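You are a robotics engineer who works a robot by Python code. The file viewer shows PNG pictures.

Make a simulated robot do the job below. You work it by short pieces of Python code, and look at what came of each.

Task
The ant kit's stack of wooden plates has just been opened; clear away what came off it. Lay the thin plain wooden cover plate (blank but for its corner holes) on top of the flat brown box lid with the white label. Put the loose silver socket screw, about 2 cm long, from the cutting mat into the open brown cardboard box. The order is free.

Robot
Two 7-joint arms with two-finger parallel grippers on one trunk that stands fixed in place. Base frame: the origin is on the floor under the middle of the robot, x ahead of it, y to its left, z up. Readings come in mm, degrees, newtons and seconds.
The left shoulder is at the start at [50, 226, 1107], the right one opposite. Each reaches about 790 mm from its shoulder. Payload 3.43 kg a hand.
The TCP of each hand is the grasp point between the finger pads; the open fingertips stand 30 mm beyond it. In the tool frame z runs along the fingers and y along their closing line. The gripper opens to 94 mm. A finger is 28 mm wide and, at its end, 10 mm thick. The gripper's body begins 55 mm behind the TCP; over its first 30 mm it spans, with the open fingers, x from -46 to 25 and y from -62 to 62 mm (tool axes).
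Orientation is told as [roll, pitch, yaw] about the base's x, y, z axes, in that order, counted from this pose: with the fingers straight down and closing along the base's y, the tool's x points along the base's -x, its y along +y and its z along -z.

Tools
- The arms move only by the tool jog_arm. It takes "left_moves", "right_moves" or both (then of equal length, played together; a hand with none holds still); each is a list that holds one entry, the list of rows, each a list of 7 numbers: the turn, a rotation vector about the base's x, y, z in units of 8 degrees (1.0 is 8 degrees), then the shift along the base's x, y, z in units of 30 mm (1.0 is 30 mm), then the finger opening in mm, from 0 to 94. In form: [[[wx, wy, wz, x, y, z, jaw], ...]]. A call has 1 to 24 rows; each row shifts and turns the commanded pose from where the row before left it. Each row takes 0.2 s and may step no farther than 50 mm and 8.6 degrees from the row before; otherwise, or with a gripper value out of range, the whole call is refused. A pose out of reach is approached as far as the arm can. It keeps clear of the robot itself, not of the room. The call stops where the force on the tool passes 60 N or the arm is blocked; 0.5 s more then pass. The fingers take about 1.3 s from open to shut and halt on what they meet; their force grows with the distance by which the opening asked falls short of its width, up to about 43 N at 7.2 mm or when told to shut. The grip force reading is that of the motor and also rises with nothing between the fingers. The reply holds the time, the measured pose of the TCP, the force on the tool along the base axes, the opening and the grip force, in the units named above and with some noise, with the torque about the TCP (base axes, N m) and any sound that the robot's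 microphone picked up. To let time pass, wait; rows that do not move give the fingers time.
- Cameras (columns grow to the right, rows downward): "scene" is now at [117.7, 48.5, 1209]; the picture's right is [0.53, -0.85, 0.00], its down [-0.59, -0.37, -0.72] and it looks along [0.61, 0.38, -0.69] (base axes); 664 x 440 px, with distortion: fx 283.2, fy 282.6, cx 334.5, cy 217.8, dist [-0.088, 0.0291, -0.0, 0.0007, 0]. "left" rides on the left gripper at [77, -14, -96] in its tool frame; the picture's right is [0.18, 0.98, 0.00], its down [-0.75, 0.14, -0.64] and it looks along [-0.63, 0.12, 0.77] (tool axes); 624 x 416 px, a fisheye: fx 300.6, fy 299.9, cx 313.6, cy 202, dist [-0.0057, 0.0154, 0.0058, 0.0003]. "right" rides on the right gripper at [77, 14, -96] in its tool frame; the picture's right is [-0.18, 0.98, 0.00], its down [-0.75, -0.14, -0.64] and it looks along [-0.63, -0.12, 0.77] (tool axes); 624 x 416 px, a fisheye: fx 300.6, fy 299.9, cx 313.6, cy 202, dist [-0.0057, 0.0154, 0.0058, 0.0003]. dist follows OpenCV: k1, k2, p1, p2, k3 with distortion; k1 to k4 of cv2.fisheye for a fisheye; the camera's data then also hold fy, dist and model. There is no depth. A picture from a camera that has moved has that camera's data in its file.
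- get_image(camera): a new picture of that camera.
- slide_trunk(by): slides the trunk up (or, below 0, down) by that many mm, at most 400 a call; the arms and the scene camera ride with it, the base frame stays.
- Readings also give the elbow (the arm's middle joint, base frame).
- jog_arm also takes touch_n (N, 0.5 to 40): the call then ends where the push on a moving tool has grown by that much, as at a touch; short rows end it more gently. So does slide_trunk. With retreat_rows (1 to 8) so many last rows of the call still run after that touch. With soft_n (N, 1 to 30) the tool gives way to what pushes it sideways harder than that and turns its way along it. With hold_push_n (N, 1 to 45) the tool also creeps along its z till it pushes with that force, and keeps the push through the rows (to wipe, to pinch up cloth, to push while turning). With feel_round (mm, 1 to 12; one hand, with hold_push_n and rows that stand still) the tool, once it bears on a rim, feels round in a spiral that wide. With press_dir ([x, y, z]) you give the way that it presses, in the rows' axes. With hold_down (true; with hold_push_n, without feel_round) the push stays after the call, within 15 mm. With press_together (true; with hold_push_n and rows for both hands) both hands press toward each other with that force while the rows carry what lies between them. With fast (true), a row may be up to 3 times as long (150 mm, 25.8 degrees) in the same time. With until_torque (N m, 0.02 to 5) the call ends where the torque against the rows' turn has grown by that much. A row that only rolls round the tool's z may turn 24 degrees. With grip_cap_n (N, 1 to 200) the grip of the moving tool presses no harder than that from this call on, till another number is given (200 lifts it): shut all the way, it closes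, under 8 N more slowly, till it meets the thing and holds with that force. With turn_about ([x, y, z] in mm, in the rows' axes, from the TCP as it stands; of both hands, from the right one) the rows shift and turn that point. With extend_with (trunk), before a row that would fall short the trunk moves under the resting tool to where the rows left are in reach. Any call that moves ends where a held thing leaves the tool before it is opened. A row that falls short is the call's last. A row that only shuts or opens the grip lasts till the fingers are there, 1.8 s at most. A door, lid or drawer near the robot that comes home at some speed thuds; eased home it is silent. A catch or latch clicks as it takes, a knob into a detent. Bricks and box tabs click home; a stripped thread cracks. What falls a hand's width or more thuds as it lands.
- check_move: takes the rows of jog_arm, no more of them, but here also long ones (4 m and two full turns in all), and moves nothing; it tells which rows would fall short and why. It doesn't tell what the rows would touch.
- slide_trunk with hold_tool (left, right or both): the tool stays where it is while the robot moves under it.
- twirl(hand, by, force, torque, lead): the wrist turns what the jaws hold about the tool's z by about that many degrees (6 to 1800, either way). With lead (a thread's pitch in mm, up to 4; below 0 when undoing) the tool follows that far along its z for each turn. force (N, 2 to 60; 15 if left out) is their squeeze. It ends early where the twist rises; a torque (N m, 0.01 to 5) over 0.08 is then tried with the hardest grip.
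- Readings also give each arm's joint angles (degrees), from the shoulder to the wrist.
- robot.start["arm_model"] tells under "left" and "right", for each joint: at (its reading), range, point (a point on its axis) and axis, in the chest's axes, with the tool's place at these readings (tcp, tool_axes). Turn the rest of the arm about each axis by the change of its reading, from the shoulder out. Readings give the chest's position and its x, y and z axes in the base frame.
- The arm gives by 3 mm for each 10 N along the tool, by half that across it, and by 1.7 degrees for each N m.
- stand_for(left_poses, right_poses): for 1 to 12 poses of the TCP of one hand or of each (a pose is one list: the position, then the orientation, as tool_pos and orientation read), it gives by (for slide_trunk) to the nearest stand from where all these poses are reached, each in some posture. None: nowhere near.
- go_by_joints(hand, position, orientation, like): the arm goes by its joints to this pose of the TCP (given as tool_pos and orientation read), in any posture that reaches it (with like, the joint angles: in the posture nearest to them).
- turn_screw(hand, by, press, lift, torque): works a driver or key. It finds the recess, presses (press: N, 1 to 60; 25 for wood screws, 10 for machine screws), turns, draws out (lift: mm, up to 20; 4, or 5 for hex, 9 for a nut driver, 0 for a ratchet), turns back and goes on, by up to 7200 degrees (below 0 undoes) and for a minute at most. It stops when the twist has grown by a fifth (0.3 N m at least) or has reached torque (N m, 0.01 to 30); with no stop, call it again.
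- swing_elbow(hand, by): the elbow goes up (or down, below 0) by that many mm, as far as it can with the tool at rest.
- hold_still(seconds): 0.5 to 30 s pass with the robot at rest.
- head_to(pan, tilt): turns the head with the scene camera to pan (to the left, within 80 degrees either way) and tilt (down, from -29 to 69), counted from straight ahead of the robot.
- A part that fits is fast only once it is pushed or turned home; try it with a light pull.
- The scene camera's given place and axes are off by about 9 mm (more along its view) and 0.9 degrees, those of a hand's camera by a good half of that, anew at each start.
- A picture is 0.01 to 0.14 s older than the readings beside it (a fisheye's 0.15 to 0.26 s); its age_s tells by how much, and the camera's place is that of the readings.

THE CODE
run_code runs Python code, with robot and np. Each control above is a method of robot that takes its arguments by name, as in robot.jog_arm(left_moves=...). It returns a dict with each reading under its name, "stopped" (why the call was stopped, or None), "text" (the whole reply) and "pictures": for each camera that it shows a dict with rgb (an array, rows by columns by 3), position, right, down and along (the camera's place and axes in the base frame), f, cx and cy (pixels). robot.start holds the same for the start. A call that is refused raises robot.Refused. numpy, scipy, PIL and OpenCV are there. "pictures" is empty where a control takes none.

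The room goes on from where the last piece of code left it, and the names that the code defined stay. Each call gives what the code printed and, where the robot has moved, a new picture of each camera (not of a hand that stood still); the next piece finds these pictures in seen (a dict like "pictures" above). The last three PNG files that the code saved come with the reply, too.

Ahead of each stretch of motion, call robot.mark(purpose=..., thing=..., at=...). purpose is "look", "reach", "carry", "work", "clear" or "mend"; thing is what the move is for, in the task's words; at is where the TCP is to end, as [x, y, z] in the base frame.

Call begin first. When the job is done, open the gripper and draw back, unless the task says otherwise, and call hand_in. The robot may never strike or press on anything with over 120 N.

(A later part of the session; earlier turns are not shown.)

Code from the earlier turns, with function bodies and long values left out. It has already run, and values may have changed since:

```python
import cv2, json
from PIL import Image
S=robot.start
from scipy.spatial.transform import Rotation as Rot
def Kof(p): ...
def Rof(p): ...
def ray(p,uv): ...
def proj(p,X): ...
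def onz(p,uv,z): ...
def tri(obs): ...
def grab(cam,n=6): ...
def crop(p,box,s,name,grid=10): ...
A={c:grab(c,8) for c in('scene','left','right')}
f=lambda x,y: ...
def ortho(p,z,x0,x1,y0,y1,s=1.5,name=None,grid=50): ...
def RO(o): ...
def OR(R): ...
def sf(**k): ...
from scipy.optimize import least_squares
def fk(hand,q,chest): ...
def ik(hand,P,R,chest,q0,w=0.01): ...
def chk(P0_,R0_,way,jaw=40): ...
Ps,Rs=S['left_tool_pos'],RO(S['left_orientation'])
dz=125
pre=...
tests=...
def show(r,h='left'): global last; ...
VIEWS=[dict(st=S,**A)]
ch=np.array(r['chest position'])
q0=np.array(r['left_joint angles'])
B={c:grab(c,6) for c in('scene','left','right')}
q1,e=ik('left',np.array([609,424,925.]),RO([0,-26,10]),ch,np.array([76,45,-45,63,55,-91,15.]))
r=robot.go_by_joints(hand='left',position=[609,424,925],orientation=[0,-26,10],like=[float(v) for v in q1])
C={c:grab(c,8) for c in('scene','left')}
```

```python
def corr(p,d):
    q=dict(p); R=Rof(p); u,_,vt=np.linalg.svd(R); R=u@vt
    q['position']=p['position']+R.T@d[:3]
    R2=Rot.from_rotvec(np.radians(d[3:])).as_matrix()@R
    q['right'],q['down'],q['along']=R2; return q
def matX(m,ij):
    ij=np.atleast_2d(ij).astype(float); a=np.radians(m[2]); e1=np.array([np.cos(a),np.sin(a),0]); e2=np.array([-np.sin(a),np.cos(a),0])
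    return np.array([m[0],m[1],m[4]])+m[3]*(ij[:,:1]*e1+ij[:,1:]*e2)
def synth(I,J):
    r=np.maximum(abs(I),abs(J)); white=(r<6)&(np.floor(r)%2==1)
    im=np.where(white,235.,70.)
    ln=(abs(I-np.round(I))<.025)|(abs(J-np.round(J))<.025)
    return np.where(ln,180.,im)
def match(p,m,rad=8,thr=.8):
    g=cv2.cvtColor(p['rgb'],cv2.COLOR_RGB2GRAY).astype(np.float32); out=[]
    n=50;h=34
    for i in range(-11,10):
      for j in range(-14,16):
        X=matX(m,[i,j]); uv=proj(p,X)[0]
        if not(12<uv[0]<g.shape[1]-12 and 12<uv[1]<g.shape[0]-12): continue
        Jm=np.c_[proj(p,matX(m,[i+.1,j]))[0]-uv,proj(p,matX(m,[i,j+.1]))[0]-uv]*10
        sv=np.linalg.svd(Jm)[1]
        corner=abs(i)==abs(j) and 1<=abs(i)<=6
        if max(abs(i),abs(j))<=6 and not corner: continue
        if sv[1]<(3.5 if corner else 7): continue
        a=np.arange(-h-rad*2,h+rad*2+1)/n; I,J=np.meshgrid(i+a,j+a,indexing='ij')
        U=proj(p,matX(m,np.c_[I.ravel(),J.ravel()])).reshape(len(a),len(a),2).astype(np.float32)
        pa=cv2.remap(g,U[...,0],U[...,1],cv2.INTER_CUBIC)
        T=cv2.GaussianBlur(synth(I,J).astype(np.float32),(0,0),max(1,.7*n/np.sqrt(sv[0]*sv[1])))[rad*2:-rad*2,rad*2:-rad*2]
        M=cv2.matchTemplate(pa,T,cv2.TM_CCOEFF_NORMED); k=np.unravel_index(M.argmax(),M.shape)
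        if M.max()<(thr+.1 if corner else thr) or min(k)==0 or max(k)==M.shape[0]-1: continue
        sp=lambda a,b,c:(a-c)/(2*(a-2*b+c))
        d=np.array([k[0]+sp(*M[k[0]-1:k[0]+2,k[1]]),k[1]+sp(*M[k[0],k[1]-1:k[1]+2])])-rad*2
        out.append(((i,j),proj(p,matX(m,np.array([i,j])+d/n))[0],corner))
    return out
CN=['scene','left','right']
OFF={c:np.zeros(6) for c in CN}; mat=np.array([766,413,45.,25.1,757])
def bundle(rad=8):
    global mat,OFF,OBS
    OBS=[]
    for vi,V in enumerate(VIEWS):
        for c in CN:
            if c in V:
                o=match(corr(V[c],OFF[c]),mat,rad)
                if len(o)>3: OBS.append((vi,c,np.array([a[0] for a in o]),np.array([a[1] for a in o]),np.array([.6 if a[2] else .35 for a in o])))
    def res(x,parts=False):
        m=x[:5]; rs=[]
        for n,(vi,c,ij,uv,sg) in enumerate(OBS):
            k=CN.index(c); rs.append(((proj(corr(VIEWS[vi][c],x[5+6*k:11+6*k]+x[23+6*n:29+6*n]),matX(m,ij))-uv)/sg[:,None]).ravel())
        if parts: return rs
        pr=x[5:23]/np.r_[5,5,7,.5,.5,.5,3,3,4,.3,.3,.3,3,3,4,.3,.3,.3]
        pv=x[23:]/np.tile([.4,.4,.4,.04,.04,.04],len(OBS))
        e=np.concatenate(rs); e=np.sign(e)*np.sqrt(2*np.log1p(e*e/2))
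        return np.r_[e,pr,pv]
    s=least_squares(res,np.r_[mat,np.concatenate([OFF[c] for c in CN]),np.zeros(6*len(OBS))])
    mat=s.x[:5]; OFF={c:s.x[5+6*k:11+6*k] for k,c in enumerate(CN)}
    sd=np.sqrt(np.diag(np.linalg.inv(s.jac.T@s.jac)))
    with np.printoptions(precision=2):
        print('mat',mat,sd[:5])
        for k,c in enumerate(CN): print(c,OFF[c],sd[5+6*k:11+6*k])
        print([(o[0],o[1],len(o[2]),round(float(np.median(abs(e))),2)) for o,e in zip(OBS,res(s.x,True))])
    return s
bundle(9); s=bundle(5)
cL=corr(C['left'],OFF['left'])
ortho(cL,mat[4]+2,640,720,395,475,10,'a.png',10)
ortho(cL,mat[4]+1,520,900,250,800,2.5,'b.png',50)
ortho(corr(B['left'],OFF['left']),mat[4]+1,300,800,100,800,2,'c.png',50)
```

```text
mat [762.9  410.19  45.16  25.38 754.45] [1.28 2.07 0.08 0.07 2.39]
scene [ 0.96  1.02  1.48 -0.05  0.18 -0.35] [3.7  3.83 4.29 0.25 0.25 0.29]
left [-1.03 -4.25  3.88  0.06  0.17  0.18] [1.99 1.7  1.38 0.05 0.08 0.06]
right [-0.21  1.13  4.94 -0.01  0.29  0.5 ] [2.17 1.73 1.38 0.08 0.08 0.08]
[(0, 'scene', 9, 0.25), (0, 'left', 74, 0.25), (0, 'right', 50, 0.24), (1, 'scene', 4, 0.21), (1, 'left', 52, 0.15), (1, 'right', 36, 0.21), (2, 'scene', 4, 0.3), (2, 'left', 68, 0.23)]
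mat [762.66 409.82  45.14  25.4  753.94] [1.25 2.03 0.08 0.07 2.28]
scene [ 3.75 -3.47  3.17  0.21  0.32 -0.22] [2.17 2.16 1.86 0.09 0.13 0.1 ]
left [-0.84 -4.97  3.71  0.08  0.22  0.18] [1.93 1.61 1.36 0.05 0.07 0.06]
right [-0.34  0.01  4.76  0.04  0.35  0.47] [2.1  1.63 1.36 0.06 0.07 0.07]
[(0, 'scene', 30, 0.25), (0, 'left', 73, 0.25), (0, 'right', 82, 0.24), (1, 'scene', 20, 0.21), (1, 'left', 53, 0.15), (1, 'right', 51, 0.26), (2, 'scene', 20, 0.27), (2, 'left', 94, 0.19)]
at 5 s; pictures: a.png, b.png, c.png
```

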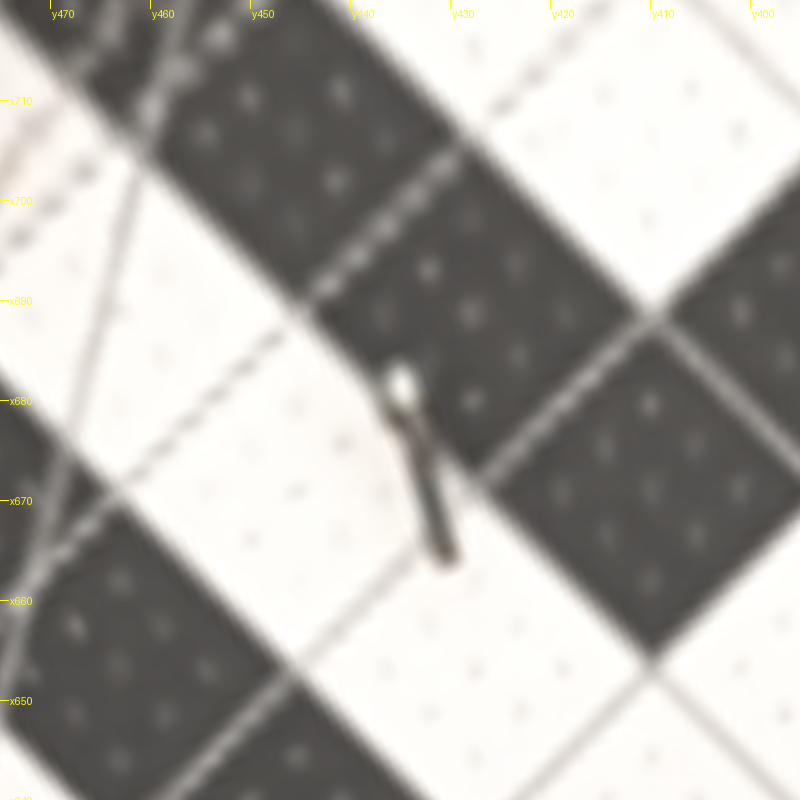

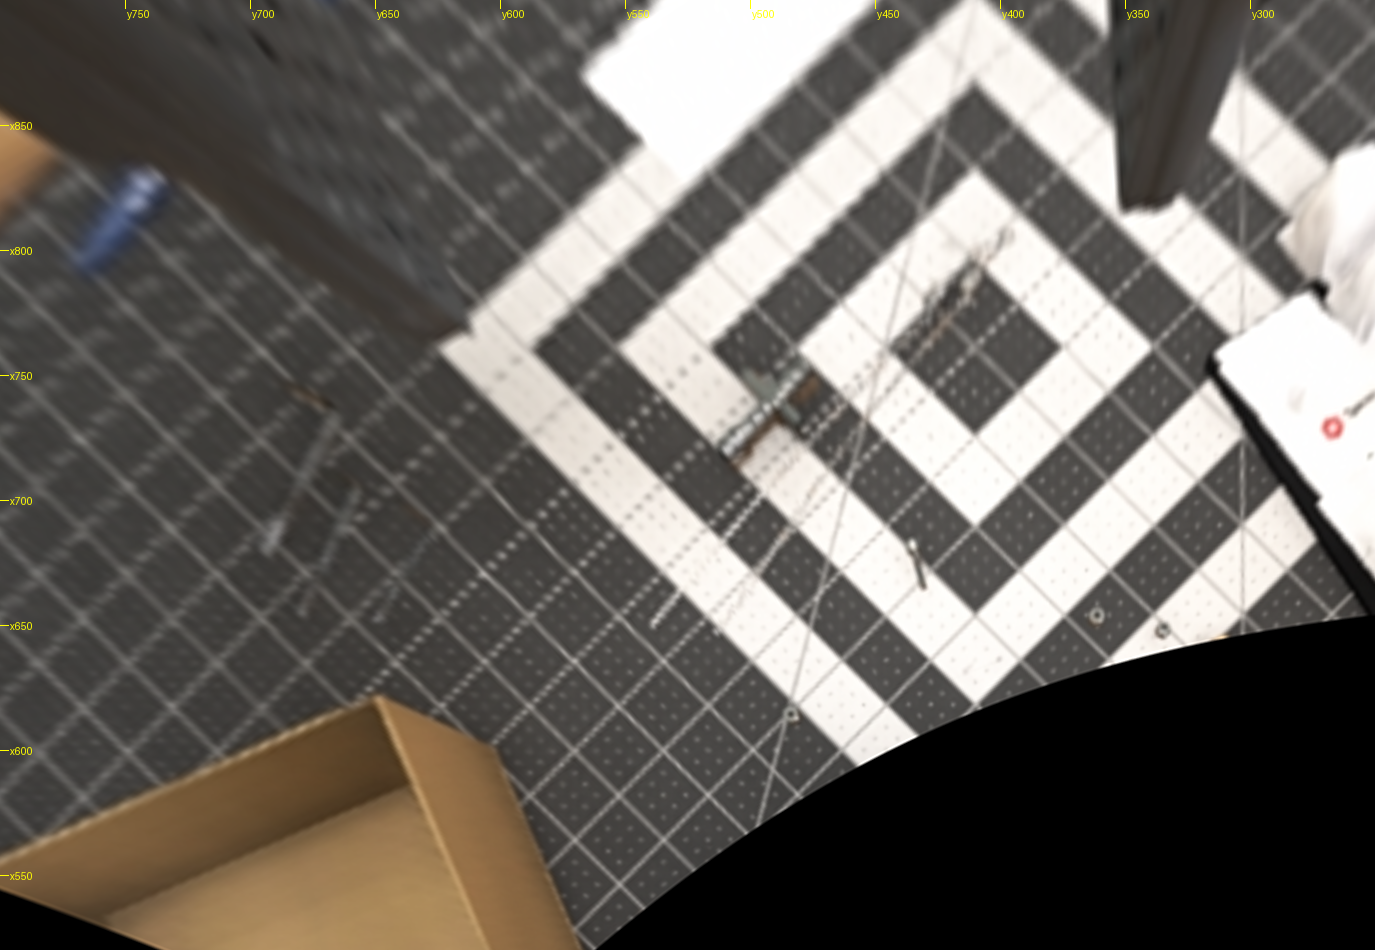

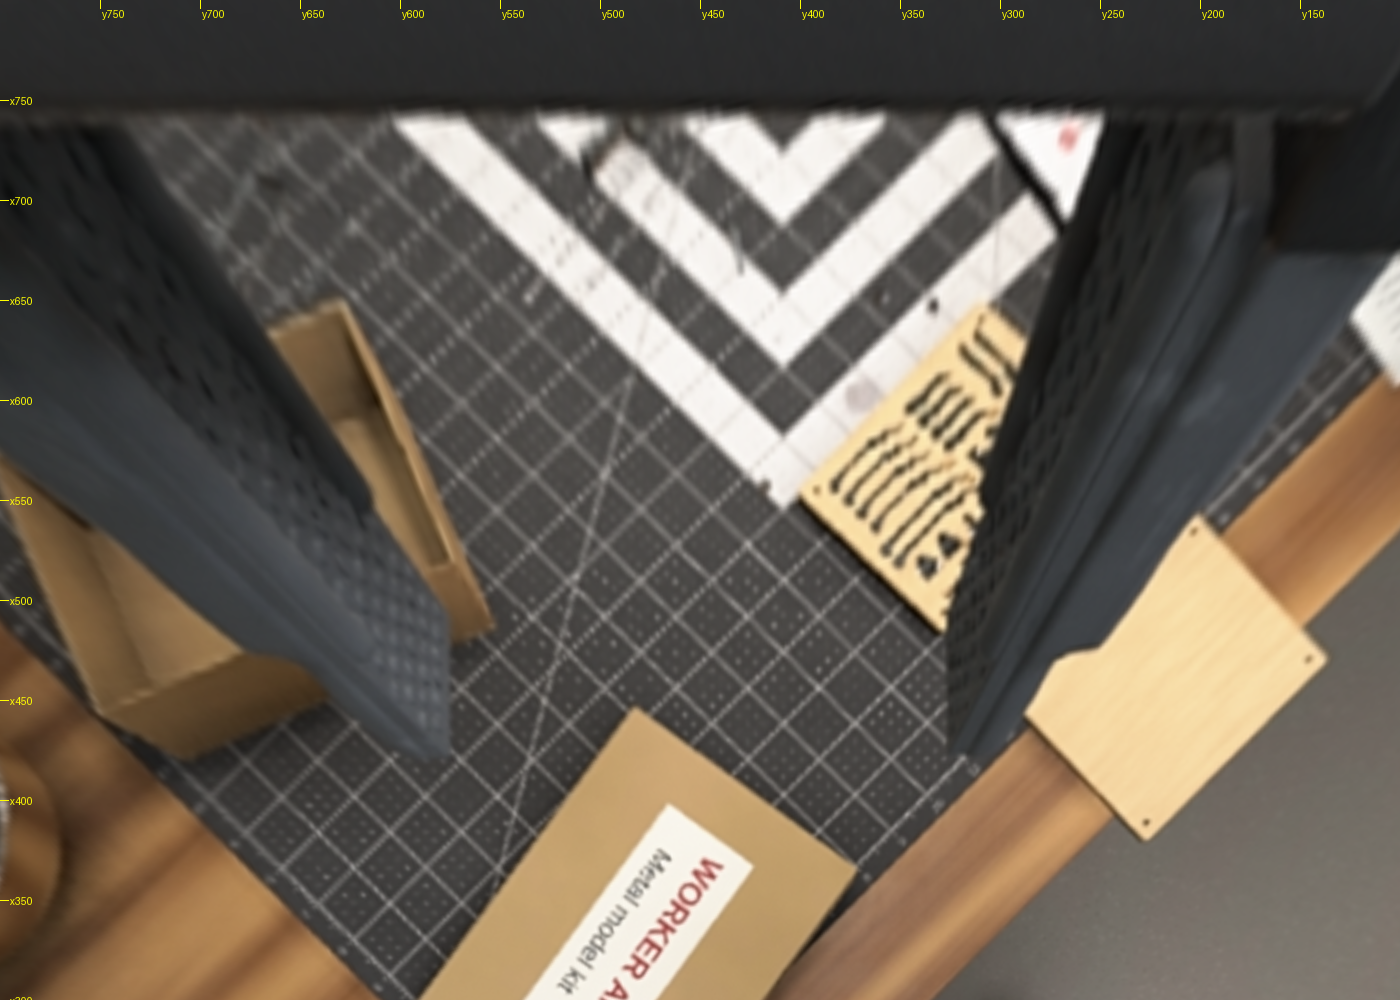

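```python
def pose(r=None):
    r=r or last; return np.array(r['left_tool_pos'],float),RO(r['left_orientation'])
P,R=pose()
for t in ([14,-47,30],[14,47,30],[-14,-47,30],[-14,47,30],[14,-57,30],[14,57,30]):
    print(t,proj(cL,P+R@np.array(t)),proj(C['left'],P+R@np.array(t)))
crop(B['left'],(160,105,250,215),9,'a.png'); crop(B['left'],(385,145,475,255),9,'b.png')
for t in (20,22,23,24,25,26):
    Rg=RO([0,-t,14]); G=np.array([679,434.3,753])-Rg@np.array([14,0,30])
    print(t,G,chk(P,R,[(G,Rg)]),ik('left',G,Rg,ch,np.array(last['left_joint angles'])))
```

```text
[14, -47, 30] [[221.2 124.8]] [[221.1 117.4]]
[14, 47, 30] [[417.3 158. ]] [[411.6 149.3]]
[-14, -47, 30] [[220.5 174.4]] [[220.1 166.3]]
[-14, 47, 30] [[398.  201.2]] [[393.5 192.3]]
[14, -57, 30] [[200.6 122.4]] [[201.1 115.1]]
[14, 57, 30] [[434.6 161.9]] [[428.8 153.2]]
20 [681.8 435.  786. ] left hand would fall short: row 1 (row 1: the arm is stretched; short by 4.0 mm and 0.0 degrees; no clear posture reaches the last pose from here; it does with the tool turned by [24.0, -16.0, 7.0] degrees about the base axes; with extend_with the robot looks for a place from which the rows are in reach) (array([ 84. ,  21.6, -47.3,   7.8,  49.8, -69.2,  -1.9]), np.float64(1.6456058651868612))
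22 [680.7 434.7 786.1] every row is in reach (array([ 78.6,  27.1, -46.9,  22.5,  49.5, -71.9,   4.2]), np.float64(0.012267721968922746))
23 [680.1 434.6 786.1] every row is in reach (array([ 76.8,  28.8, -46.7,  27. ,  49.5, -72.2,   6.2]), np.float64(0.008263395031453537))
24 [679.6 434.4 786.1] every row is in reach (array([ 75.3,  30.3, -46.5,  30.7,  49.4, -72.2,   7.8]), np.float64(0.006195665461083838))
25 [679.  434.3 786.1] every row is in reach (array([ 74. ,  31.5, -46.3,  33.8,  49.2, -72. ,   9.1]), np.float64(0.004883123427702908))
26 [678.4 434.2 786.1] every row is in reach (array([ 72.8,  32.6, -46.1,  36.6,  49. , -71.6,  10.4]), np.float64(0.003957602246463222))
at 5 s; pictures: scene, a.png, b.png
```

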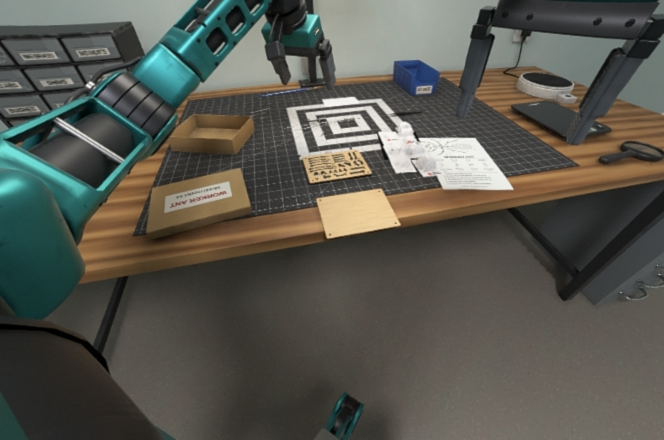

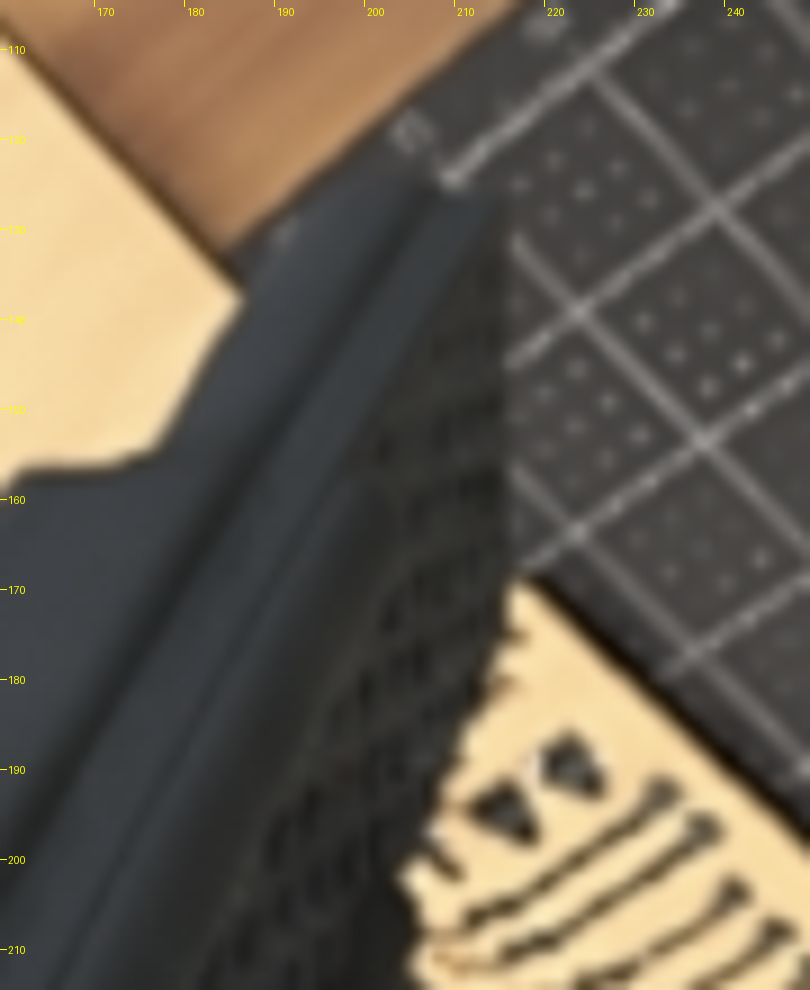

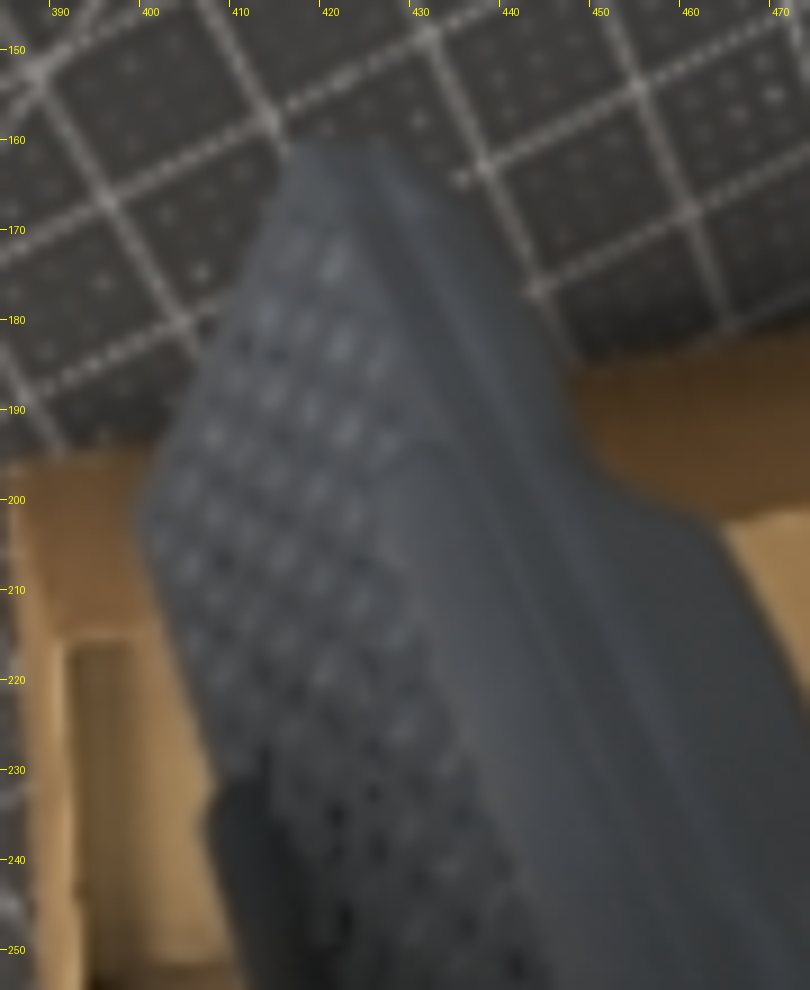

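```python
from scipy.spatial.transform import Slerp
from scipy.interpolate import PchipInterpolator
def rows_for(way,jaw0,n,start=None,ease=True):
    """smooth path through waypoints (pos,R,jaw) in n rows"""
    P,R=start or pose()
    Ps_=np.array([P]+[np.array(w[0],float) for w in way]); Rs_=Rot.from_matrix([R]+[w[1] for w in way]); Js=[jaw0]+[w[2] for w in way]
    seg=[max(np.linalg.norm(Ps_[i+1]-Ps_[i])/45,np.degrees((Rs_[i+1]*Rs_[i].inv()).magnitude())/8,1e-3) for i in range(len(way))]
    u=np.r_[0,np.cumsum(seg)]; u/=u[-1]
    w=np.ones(n)
    if ease and n>=6: w[0]=w[-1]=.4; w[1]=w[-2]=.8
    elif ease and n>=3: w[0]=w[-1]=.6
    t=np.clip(np.r_[0,np.cumsum(w)]/w.sum(),0,1)
    pp=PchipInterpolator(u,Ps_)(t); rr=Slerp(u,Rs_)(t); jj=np.interp(t,u,Js)
    return [[float(v) for v in np.r_[np.degrees((rr[i+1]*rr[i].inv()).as_rotvec())/8,(pp[i+1]-pp[i])/30,jj[i+1]]] for i in range(n)]
def jog(rows,**k):
    r=robot.jog_arm(left_moves=[rows],**k); show(r)
    extra=[l for l in r['text'].split('\n') if not l.startswith(('left_','right_','chest','head','clock','trunk'))]
    if extra: print(extra)
    return r
Rg=RO([0,-23,14]); G=np.array([679,434.3,754])-Rg@np.array([14,0,30])
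pre=G+np.array([-4,-1,20])
robot.mark(purpose='reach',thing='loose silver socket screw',at=[float(v) for v in G])
rows=rows_for([(pre,Rg,16)],94,8)
r=jog(rows); print(pre)
D={c:grab(c,8) for c in('scene','left')}; VIEWS.append(dict(st=r,**D))
crop(D['left'],(260,70,390,200),9,'a.png',10)
```

```text
stopped None | t 6.8
  tool_pos [676.6, 432.7, 806.7]
  orientation [0.0, -22.9, 13.7]
  wrist_force [-0.7, 0.7, 0.6]
  ft_torque [0.01, -0.07, 0.01]
  gripper_width 15.9
  finger_force 0.0
  joint angles [77.0, 30.2, -45.2, 31.4, 48.1, -76.0, 7.6]
  elbow [316.8, 367.3, 948.8]
  chest [-0.7, -0.5, 996.8] []
["left joints allow a turn about the tool's z of: [180.0, -170.0]"]
[676.1 433.6 807.1]
at 7 s; pictures: scene, left, a.png
```

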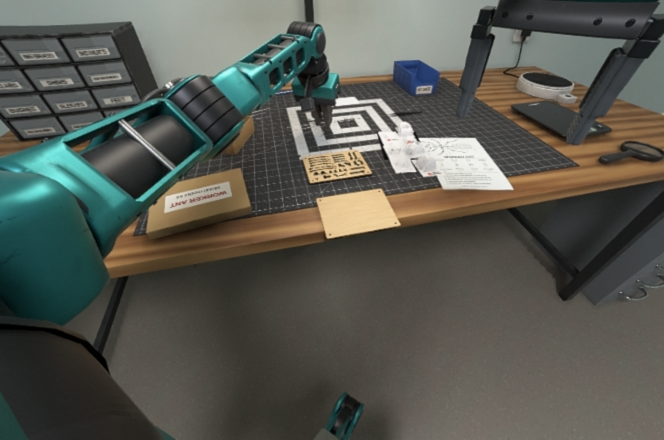

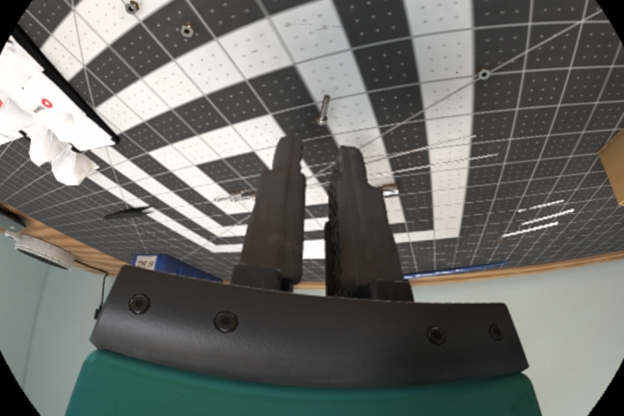

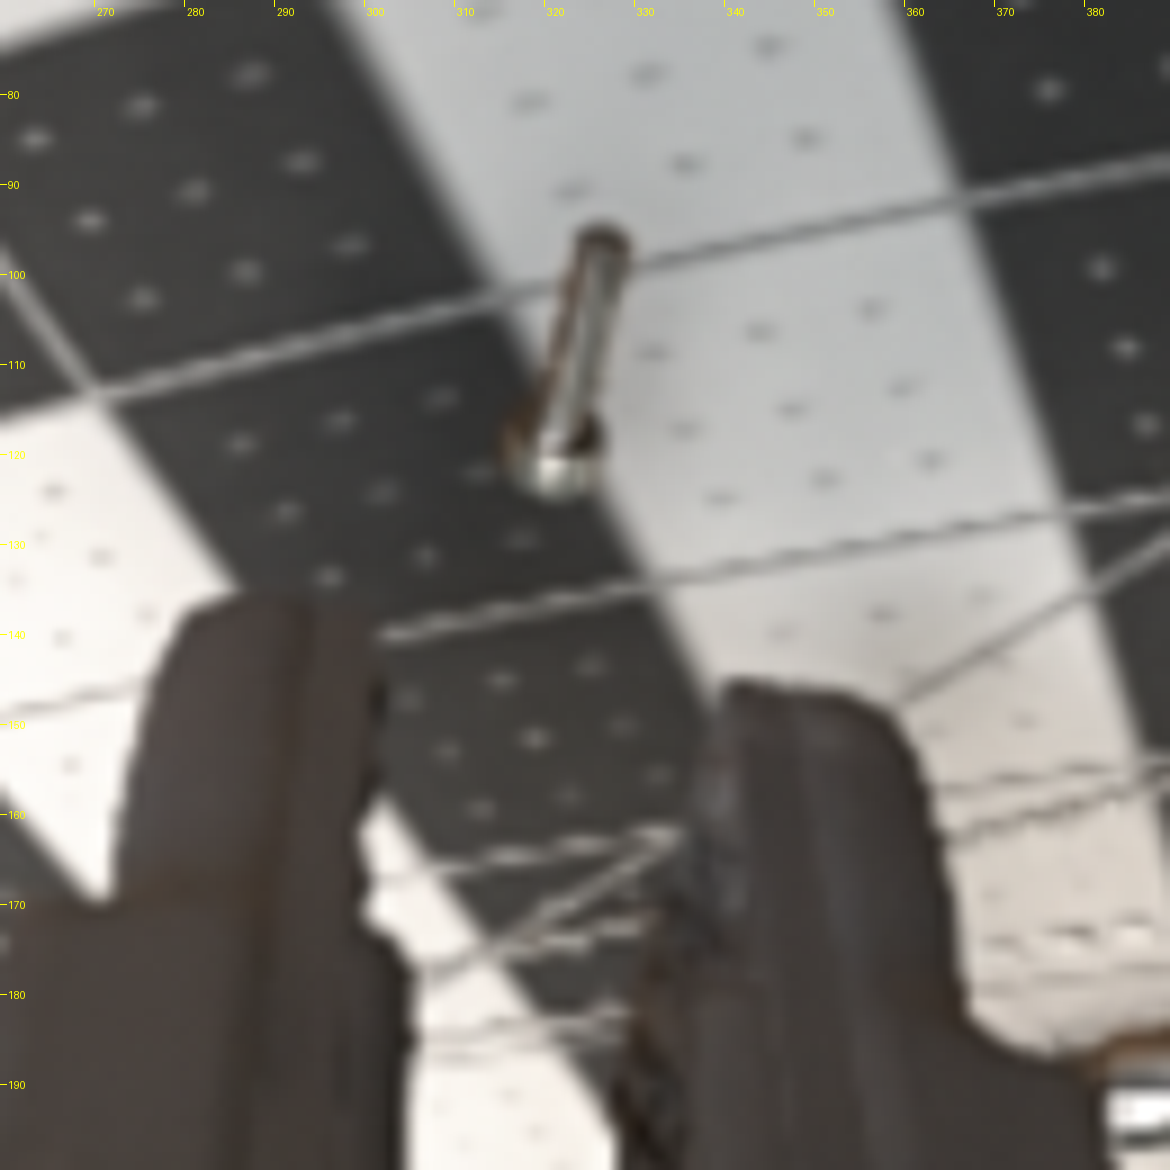

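```python
s=bundle(5)
cL=corr(D['left'],OFF['left']); P,R=pose()
for t in ([14,-8,30],[14,8,30],[14,0,30]): print(t,proj(cL,P+R@np.array(t)),P+R@np.array(t))
with np.printoptions(precision=2):
    print('head',onz(cL,(321.2,119.3),mat[4]+2.3),'tip',onz(cL,(326.5,97.2),mat[4]+1.3))
    print('w',np.linalg.norm(np.diff(onz(cL,[(315.3,118.3),(326.8,120)],mat[4]+2.3),axis=0)),np.linalg.norm(np.diff(onz(cL,[(321.3,105),(328,106)],mat[4]+1.6),axis=0)))
    # true camera pose vs. noisy reading
    print([ (RO(V['st']['left_orientation']).T@(V['left']['position']-V['st']['left_tool_pos'])) for V in VIEWS])
ortho(cL,mat[4]+2.3,650,700,410,460,16,'a.png',5)
```

```text
mat [763.95 409.88  45.09  25.47 751.82] [1.06 1.88 0.07 0.05 1.84]
scene [ 3.53 -2.01  3.4   0.2   0.28 -0.26] [1.98 1.9  1.74 0.07 0.11 0.08]
left [-0.16 -5.85  4.48  0.09  0.28  0.13] [1.79 1.48 1.28 0.04 0.06 0.05]
right [-1.03 -0.63  5.4   0.04  0.38  0.43] [2.05 1.58 1.22 0.06 0.06 0.07]
[(0, 'scene', 30, 0.24), (0, 'left', 73, 0.25), (0, 'right', 82, 0.25), (1, 'scene', 22, 0.22), (1, 'left', 53, 0.15), (1, 'right', 51, 0.26), (2, 'scene', 23, 0.26), (2, 'left', 94, 0.19), (3, 'scene', 20, 0.27), (3, 'left', 32, 0.22)]
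[14, -8, 30] [[303.8 138.5]] [677.3 424.6 773.6]
[14, 8, 30] [[338.4 144.4]] [673.5 440.2 773.6]
[14, 0, 30] [[321.3 141.4]] [675.4 432.4 773.6]
head [681.37 433.84 754.12] tip [667.04 429.94 753.12]
w 5.907921185469411 3.2911657791775397
[array([ 75.77, -12.5 , -96.87]), array([ 75.57, -15.1 , -95.97]), array([ 75.49, -14.89, -96.95]), array([ 75.88, -14.87, -97.62])]
at 7 s; pictures: a.png
```

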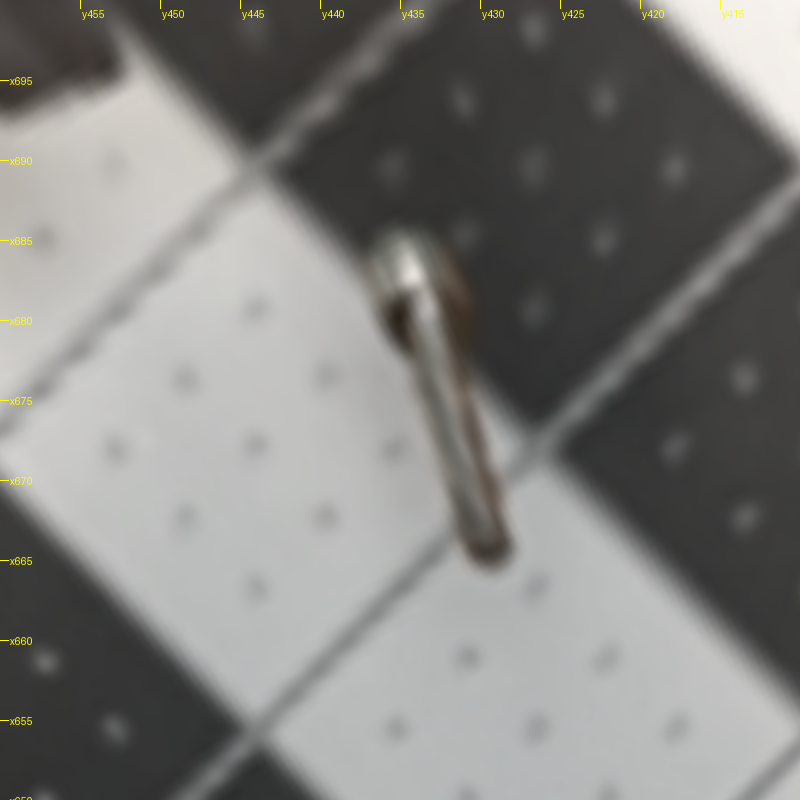

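```python
d=np.array([678.6-675.4,433.2-432.4,-17])
rows=[[0,0,0,*(d/4/30),16] for i in range(4)]+[[0,0,0,0,0,-1/30,16] for i in range(8)]
rows=[[float(v) for v in x] for x in rows]
r=jog(rows,touch_n=2.5)
P,R=pose(); print('corner',P+R@np.array([14,0,30]))
E={c:grab(c,6) for c in('left',)}; VIEWS.append(dict(st=r,**E))
crop(E['left'],(260,70,390,200),9,'a.png',10)
```

```text
stopped stopped in row 12 (left hand): the force on the tool changed by as much as was asked; the commanded pose now lies on the row's line, as far along as the tool got | t 9.7
  tool_pos [679.6, 434.0, 786.2]
  orientation [0.0, -22.9, 13.7]
  wrist_force [0.6, 0.4, 0.8]
  ft_torque [0.02, 0.02, 0.02]
  gripper_width 15.9
  finger_force 0.1
  joint angles [76.3, 28.6, -44.9, 27.3, 47.8, -72.6, 6.0]
  elbow [322.5, 358.1, 945.8]
  chest [-0.7, -0.4, 996.8] []
["left joints allow a turn about the tool's z of: [180.0, -170.0]", "stopped in row 12 (left hand): the force on the tool changed by as much as was asked; the commanded pose now lies on the row's line, as far along as the tool got"]
corner [678.4 433.7 753.1]
at 10 s; pictures: scene, left, a.png
```

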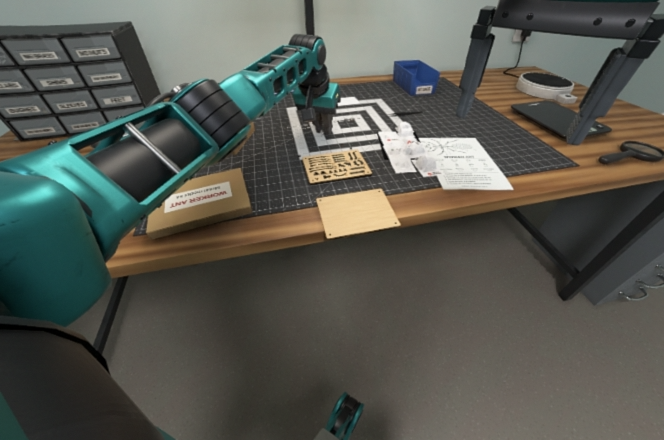

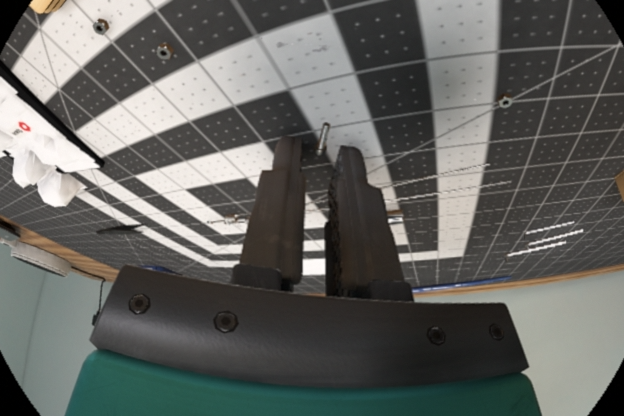

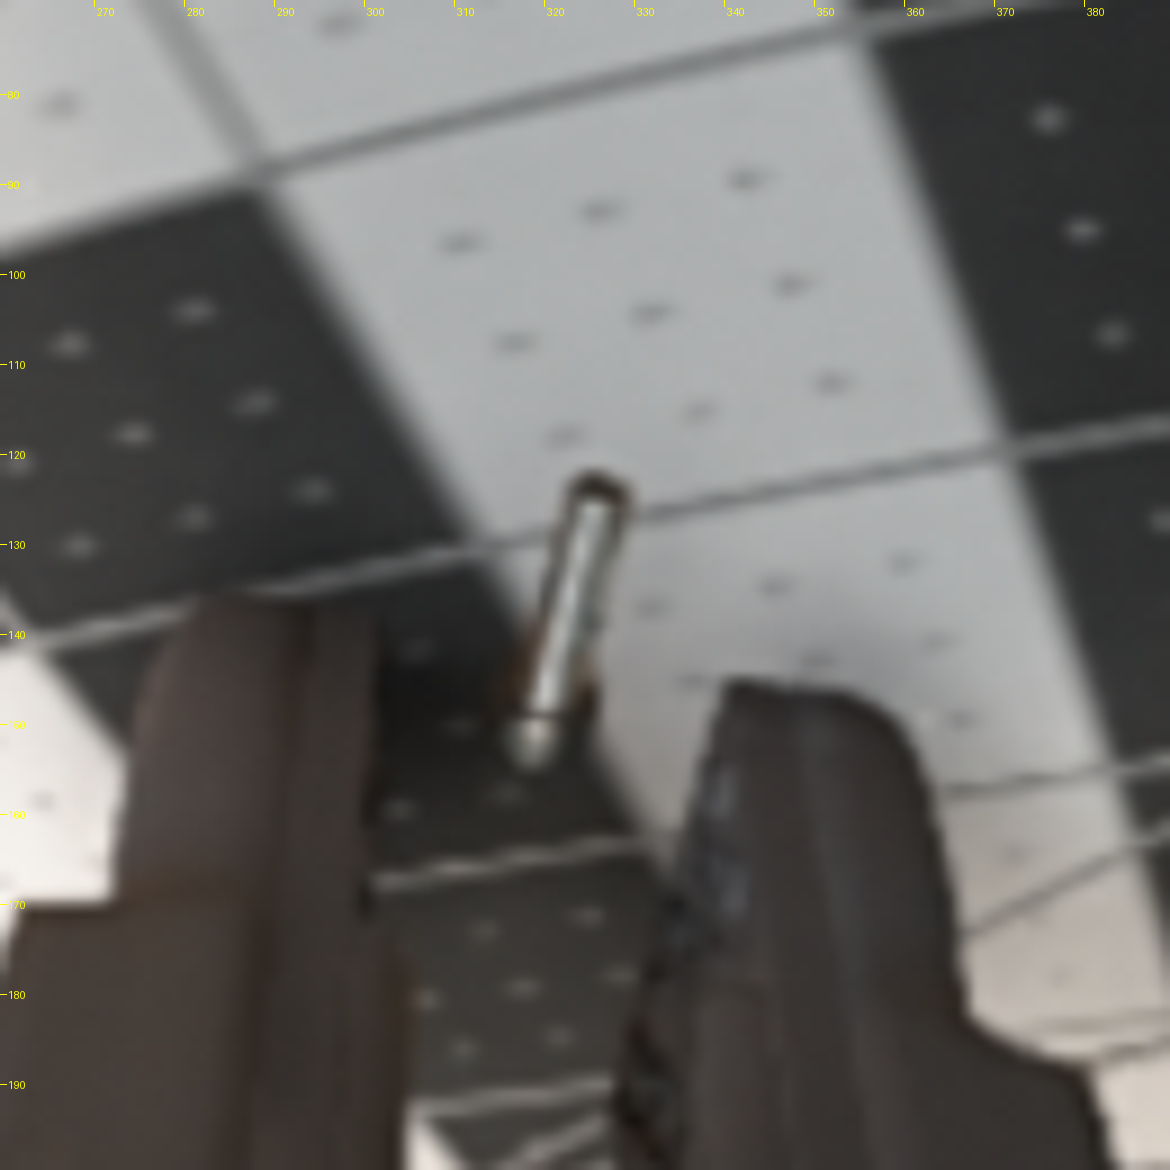

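```python
r=jog([[0,0,0,0,0,0,0]],grip_cap_n=20)
F=grab('left',4); crop(F,(260,70,390,200),9,'a.png',10)
cA={c:corr(A[c],OFF[c]) for c in CN}
sc=lambda x,y:(150+x/7-.5,135+y/7-.5); lc=lambda x,y:(260+x/5-.5,y/5-.5); rc=lambda x,y:(520+x/8-.5,y/8-.5)
print('box top')
print(tri([(cA['scene'],sc(651,310)),(cA['left'],lc(595,842)),(cA['right'],rc(703,512))]))
print(tri([(cA['scene'],sc(767,123)),(cA['left'],lc(613,1121)),(cA['right'],rc(716,957))]))
print(tri([(cA['scene'],sc(233,273)),(cA['left'],lc(1091,760))]))
print('lid top')
print(tri([(cA['scene'],sc(709,502)),(cA['left'],lc(387,620)),(cA['right'],rc(453,249))]))
print(tri([(cA['scene'],sc(787,777)),(cA['left'],lc(61,305))]))
print(tri([(cA['scene'],sc(166,643)),(cA['left'],lc(868,252))]))
print('label',tri([(cA['scene'],sc(645,599)),(cA['left'],lc(367,465)),(cA['right'],rc(420,27))]))
```

```text
stopped None | t 10.8
  tool_pos [679.6, 434.0, 786.2]
  orientation [0.0, -22.9, 13.7]
  wrist_force [0.5, 0.1, -0.2]
  ft_torque [0.01, 0.0, 0.02]
  gripper_width 4.6
  finger_force 43.6
  joint angles [76.3, 28.6, -44.9, 27.3, 47.9, -72.6, 6.0]
  elbow [322.5, 358.1, 945.8]
  chest [-0.7, -0.4, 996.8] []
["left joints allow a turn about the tool's z of: [180.0, -170.0]"]
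box top
(array([490.1, 557.8, 788.9]), [array([-0.7, -0.4]), array([-0.4, -0.7]), array([-0.5,  0.6])])
(array([601.4, 601.4, 794.7]), [array([-0.1,  0.1]), array([-0. ,  0.4]), array([-0.1, -0.2])])
(array([423.7, 713.6, 788.6]), [array([-0.1,  0.1]), array([-0.1,  0.2])])
lid top
(array([438.6, 481.3, 769.5]), [array([ 0. , -0.3]), array([ 0.2, -0.4]), array([-0.2,  0. ])])
(array([361.1, 374.8, 769. ]), [array([ 0.1, -0.1]), array([ 0.1, -0.1])])
(array([296.4, 586.8, 767.3]), [array([ 0.2, -0.1]), array([ 0.2, -0.2])])
label (array([392.3, 465. , 769.7]), [array([-0., -0.]), array([-0. , -0.3]), array([0. , 0.2])])
at 11 s; pictures: scene, left, a.png
```

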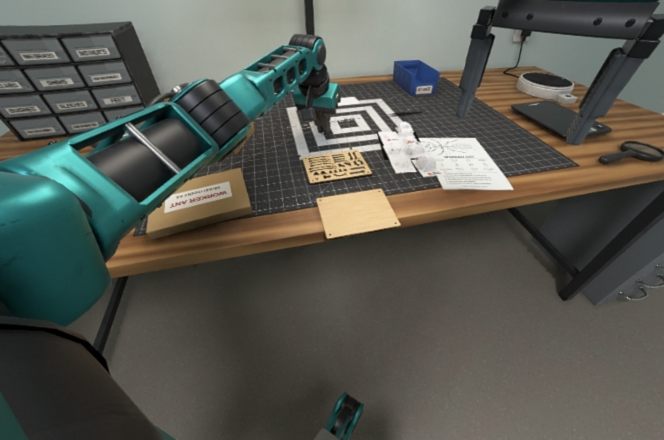

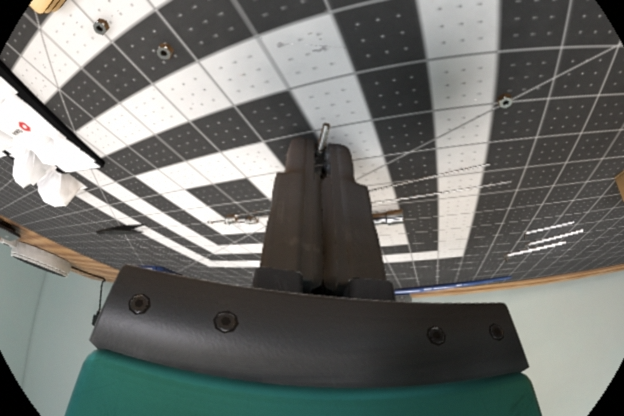

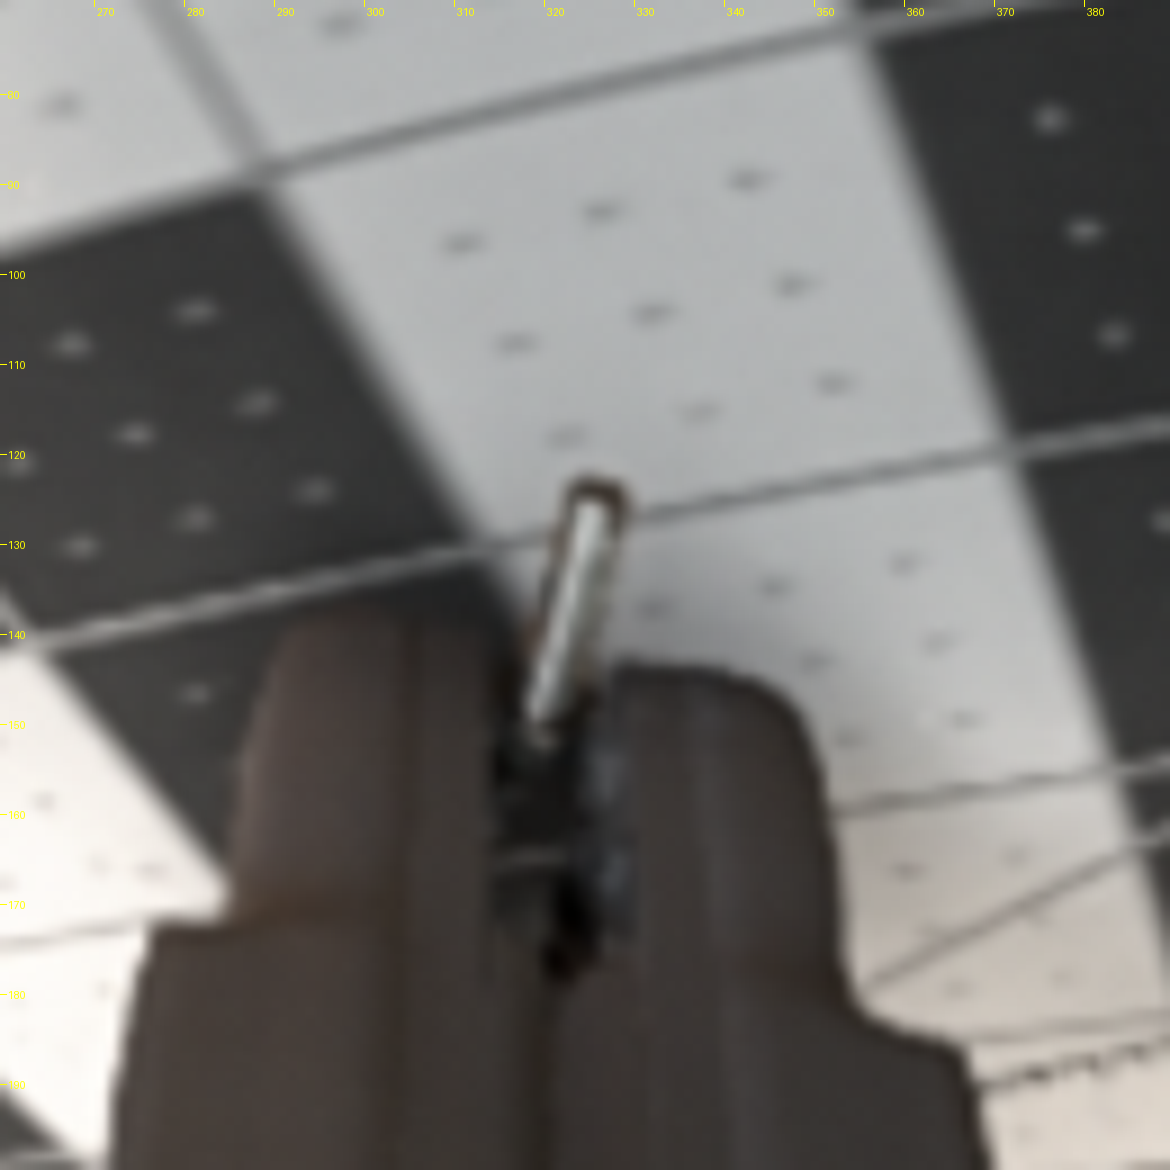

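```python
P,R=pose(); tipc=np.array([14,0,30.])
Rb=RO([0,-23,22]); at=lambda c,R_:np.array(c,float)-R_@tipc
end=at([518,657,768],Rb)
way=[(at([674,436,790],R),R,0),(at([630,490,835],R),RO([0,-23,16]),0),(at([545,620,835],Rb),RO([0,-23,21]),0),(at([520,654,803],Rb),Rb,0),(end,Rb,0)]
rows=rows_for(way,0,14)
print(robot.check_move(left_moves=[rows])['text'])
robot.mark(purpose='carry',thing='loose silver socket screw into the open brown cardboard box',at=[float(v) for v in end-[0,0,12]])
r=jog(rows)
P,R=pose(); print('corner',P+R@tipc)
```

```text
every row is in reach
stopped None | t 14.0
  tool_pos [519.5, 658.3, 801.4]
  orientation [0.2, -22.9, 22.1]
  wrist_force [0.0, -0.9, 0.8]
  ft_torque [-0.01, 0.03, 0.01]
  gripper_width 4.7
  finger_force 22.8
  joint angles [62.3, 60.8, -35.6, 43.6, 60.5, -76.9, -4.1]
  elbow [197.0, 485.4, 937.3]
  chest [1.0, -0.1, 997.0] []
["left joints allow a turn about the tool's z of: [170.0, -180.0]"]
corner [518.3 657.9 768.3]
at 14 s; pictures: scene, left
```

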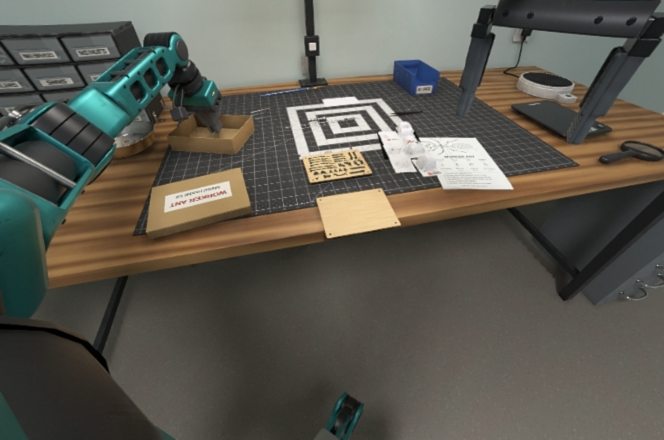

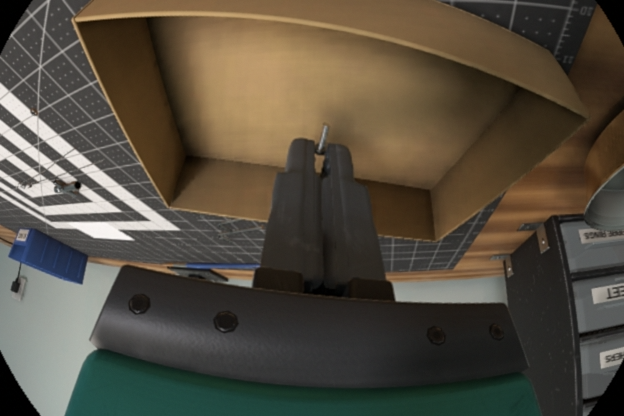

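```python
rows=[[0,0,0,0,0,-v/30,0] for v in (4,3.5,2,1.5,1)]
r=jog(rows,touch_n=2.5)
P,R=pose(); print('corner',P+R@tipc)
robot.mark(purpose='clear',thing='loose silver socket screw',at=[505,650,885])
r=jog([[0,0,0,0,0,0,26]])
F=grab('left',4); crop(F,(230,60,410,220),6,'a.png',10)
# plate geometry
cB={c:corr(B[c],OFF[c]) for c in CN}
ims=[ortho(p,755.5,360,570,110,320,3.3,None,20) for p in (cA['scene'],cA['left'],cA['right'],cB['right'])]
W=ims[0].width; M=Image.new('RGB',(2*W,2*W))
for i,im in enumerate(ims): M.paste(im,(i%2*W,i//2*W))
M.save('b.png')
```

```text
stopped None | t 15.2
  tool_pos [519.9, 657.6, 789.1]
  orientation [0.2, -22.8, 22.1]
  wrist_force [0.3, -0.4, 0.6]
  ft_torque [0.02, 0.01, 0.02]
  gripper_width 4.7
  finger_force 22.9
  joint angles [60.5, 60.6, -35.3, 43.6, 60.9, -75.4, -4.0]
  elbow [195.7, 487.3, 933.0]
  chest [1.0, -0.2, 997.0] []
["left joints allow a turn about the tool's z of: [170.0, -180.0]"]
corner [518.7 657.2 756. ]
stopped None | t 16.0
  tool_pos [520.0, 657.5, 789.1]
  orientation [0.2, -22.8, 22.1]
  wrist_force [0.1, -0.3, 0.3]
  ft_torque [0.03, -0.01, -0.03]
  gripper_width 25.8
  finger_force 0.0
  joint angles [60.5, 60.6, -35.3, 43.6, 60.9, -75.4, -4.0]
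  elbow [196.3, 487.3, 927.7]
  chest [1.0, -0.2, 997.0] []
["left joints allow a turn about the tool's z of: [170.0, -180.0]"]
at 16 s; pictures: scene, left, a.png, b.png
```

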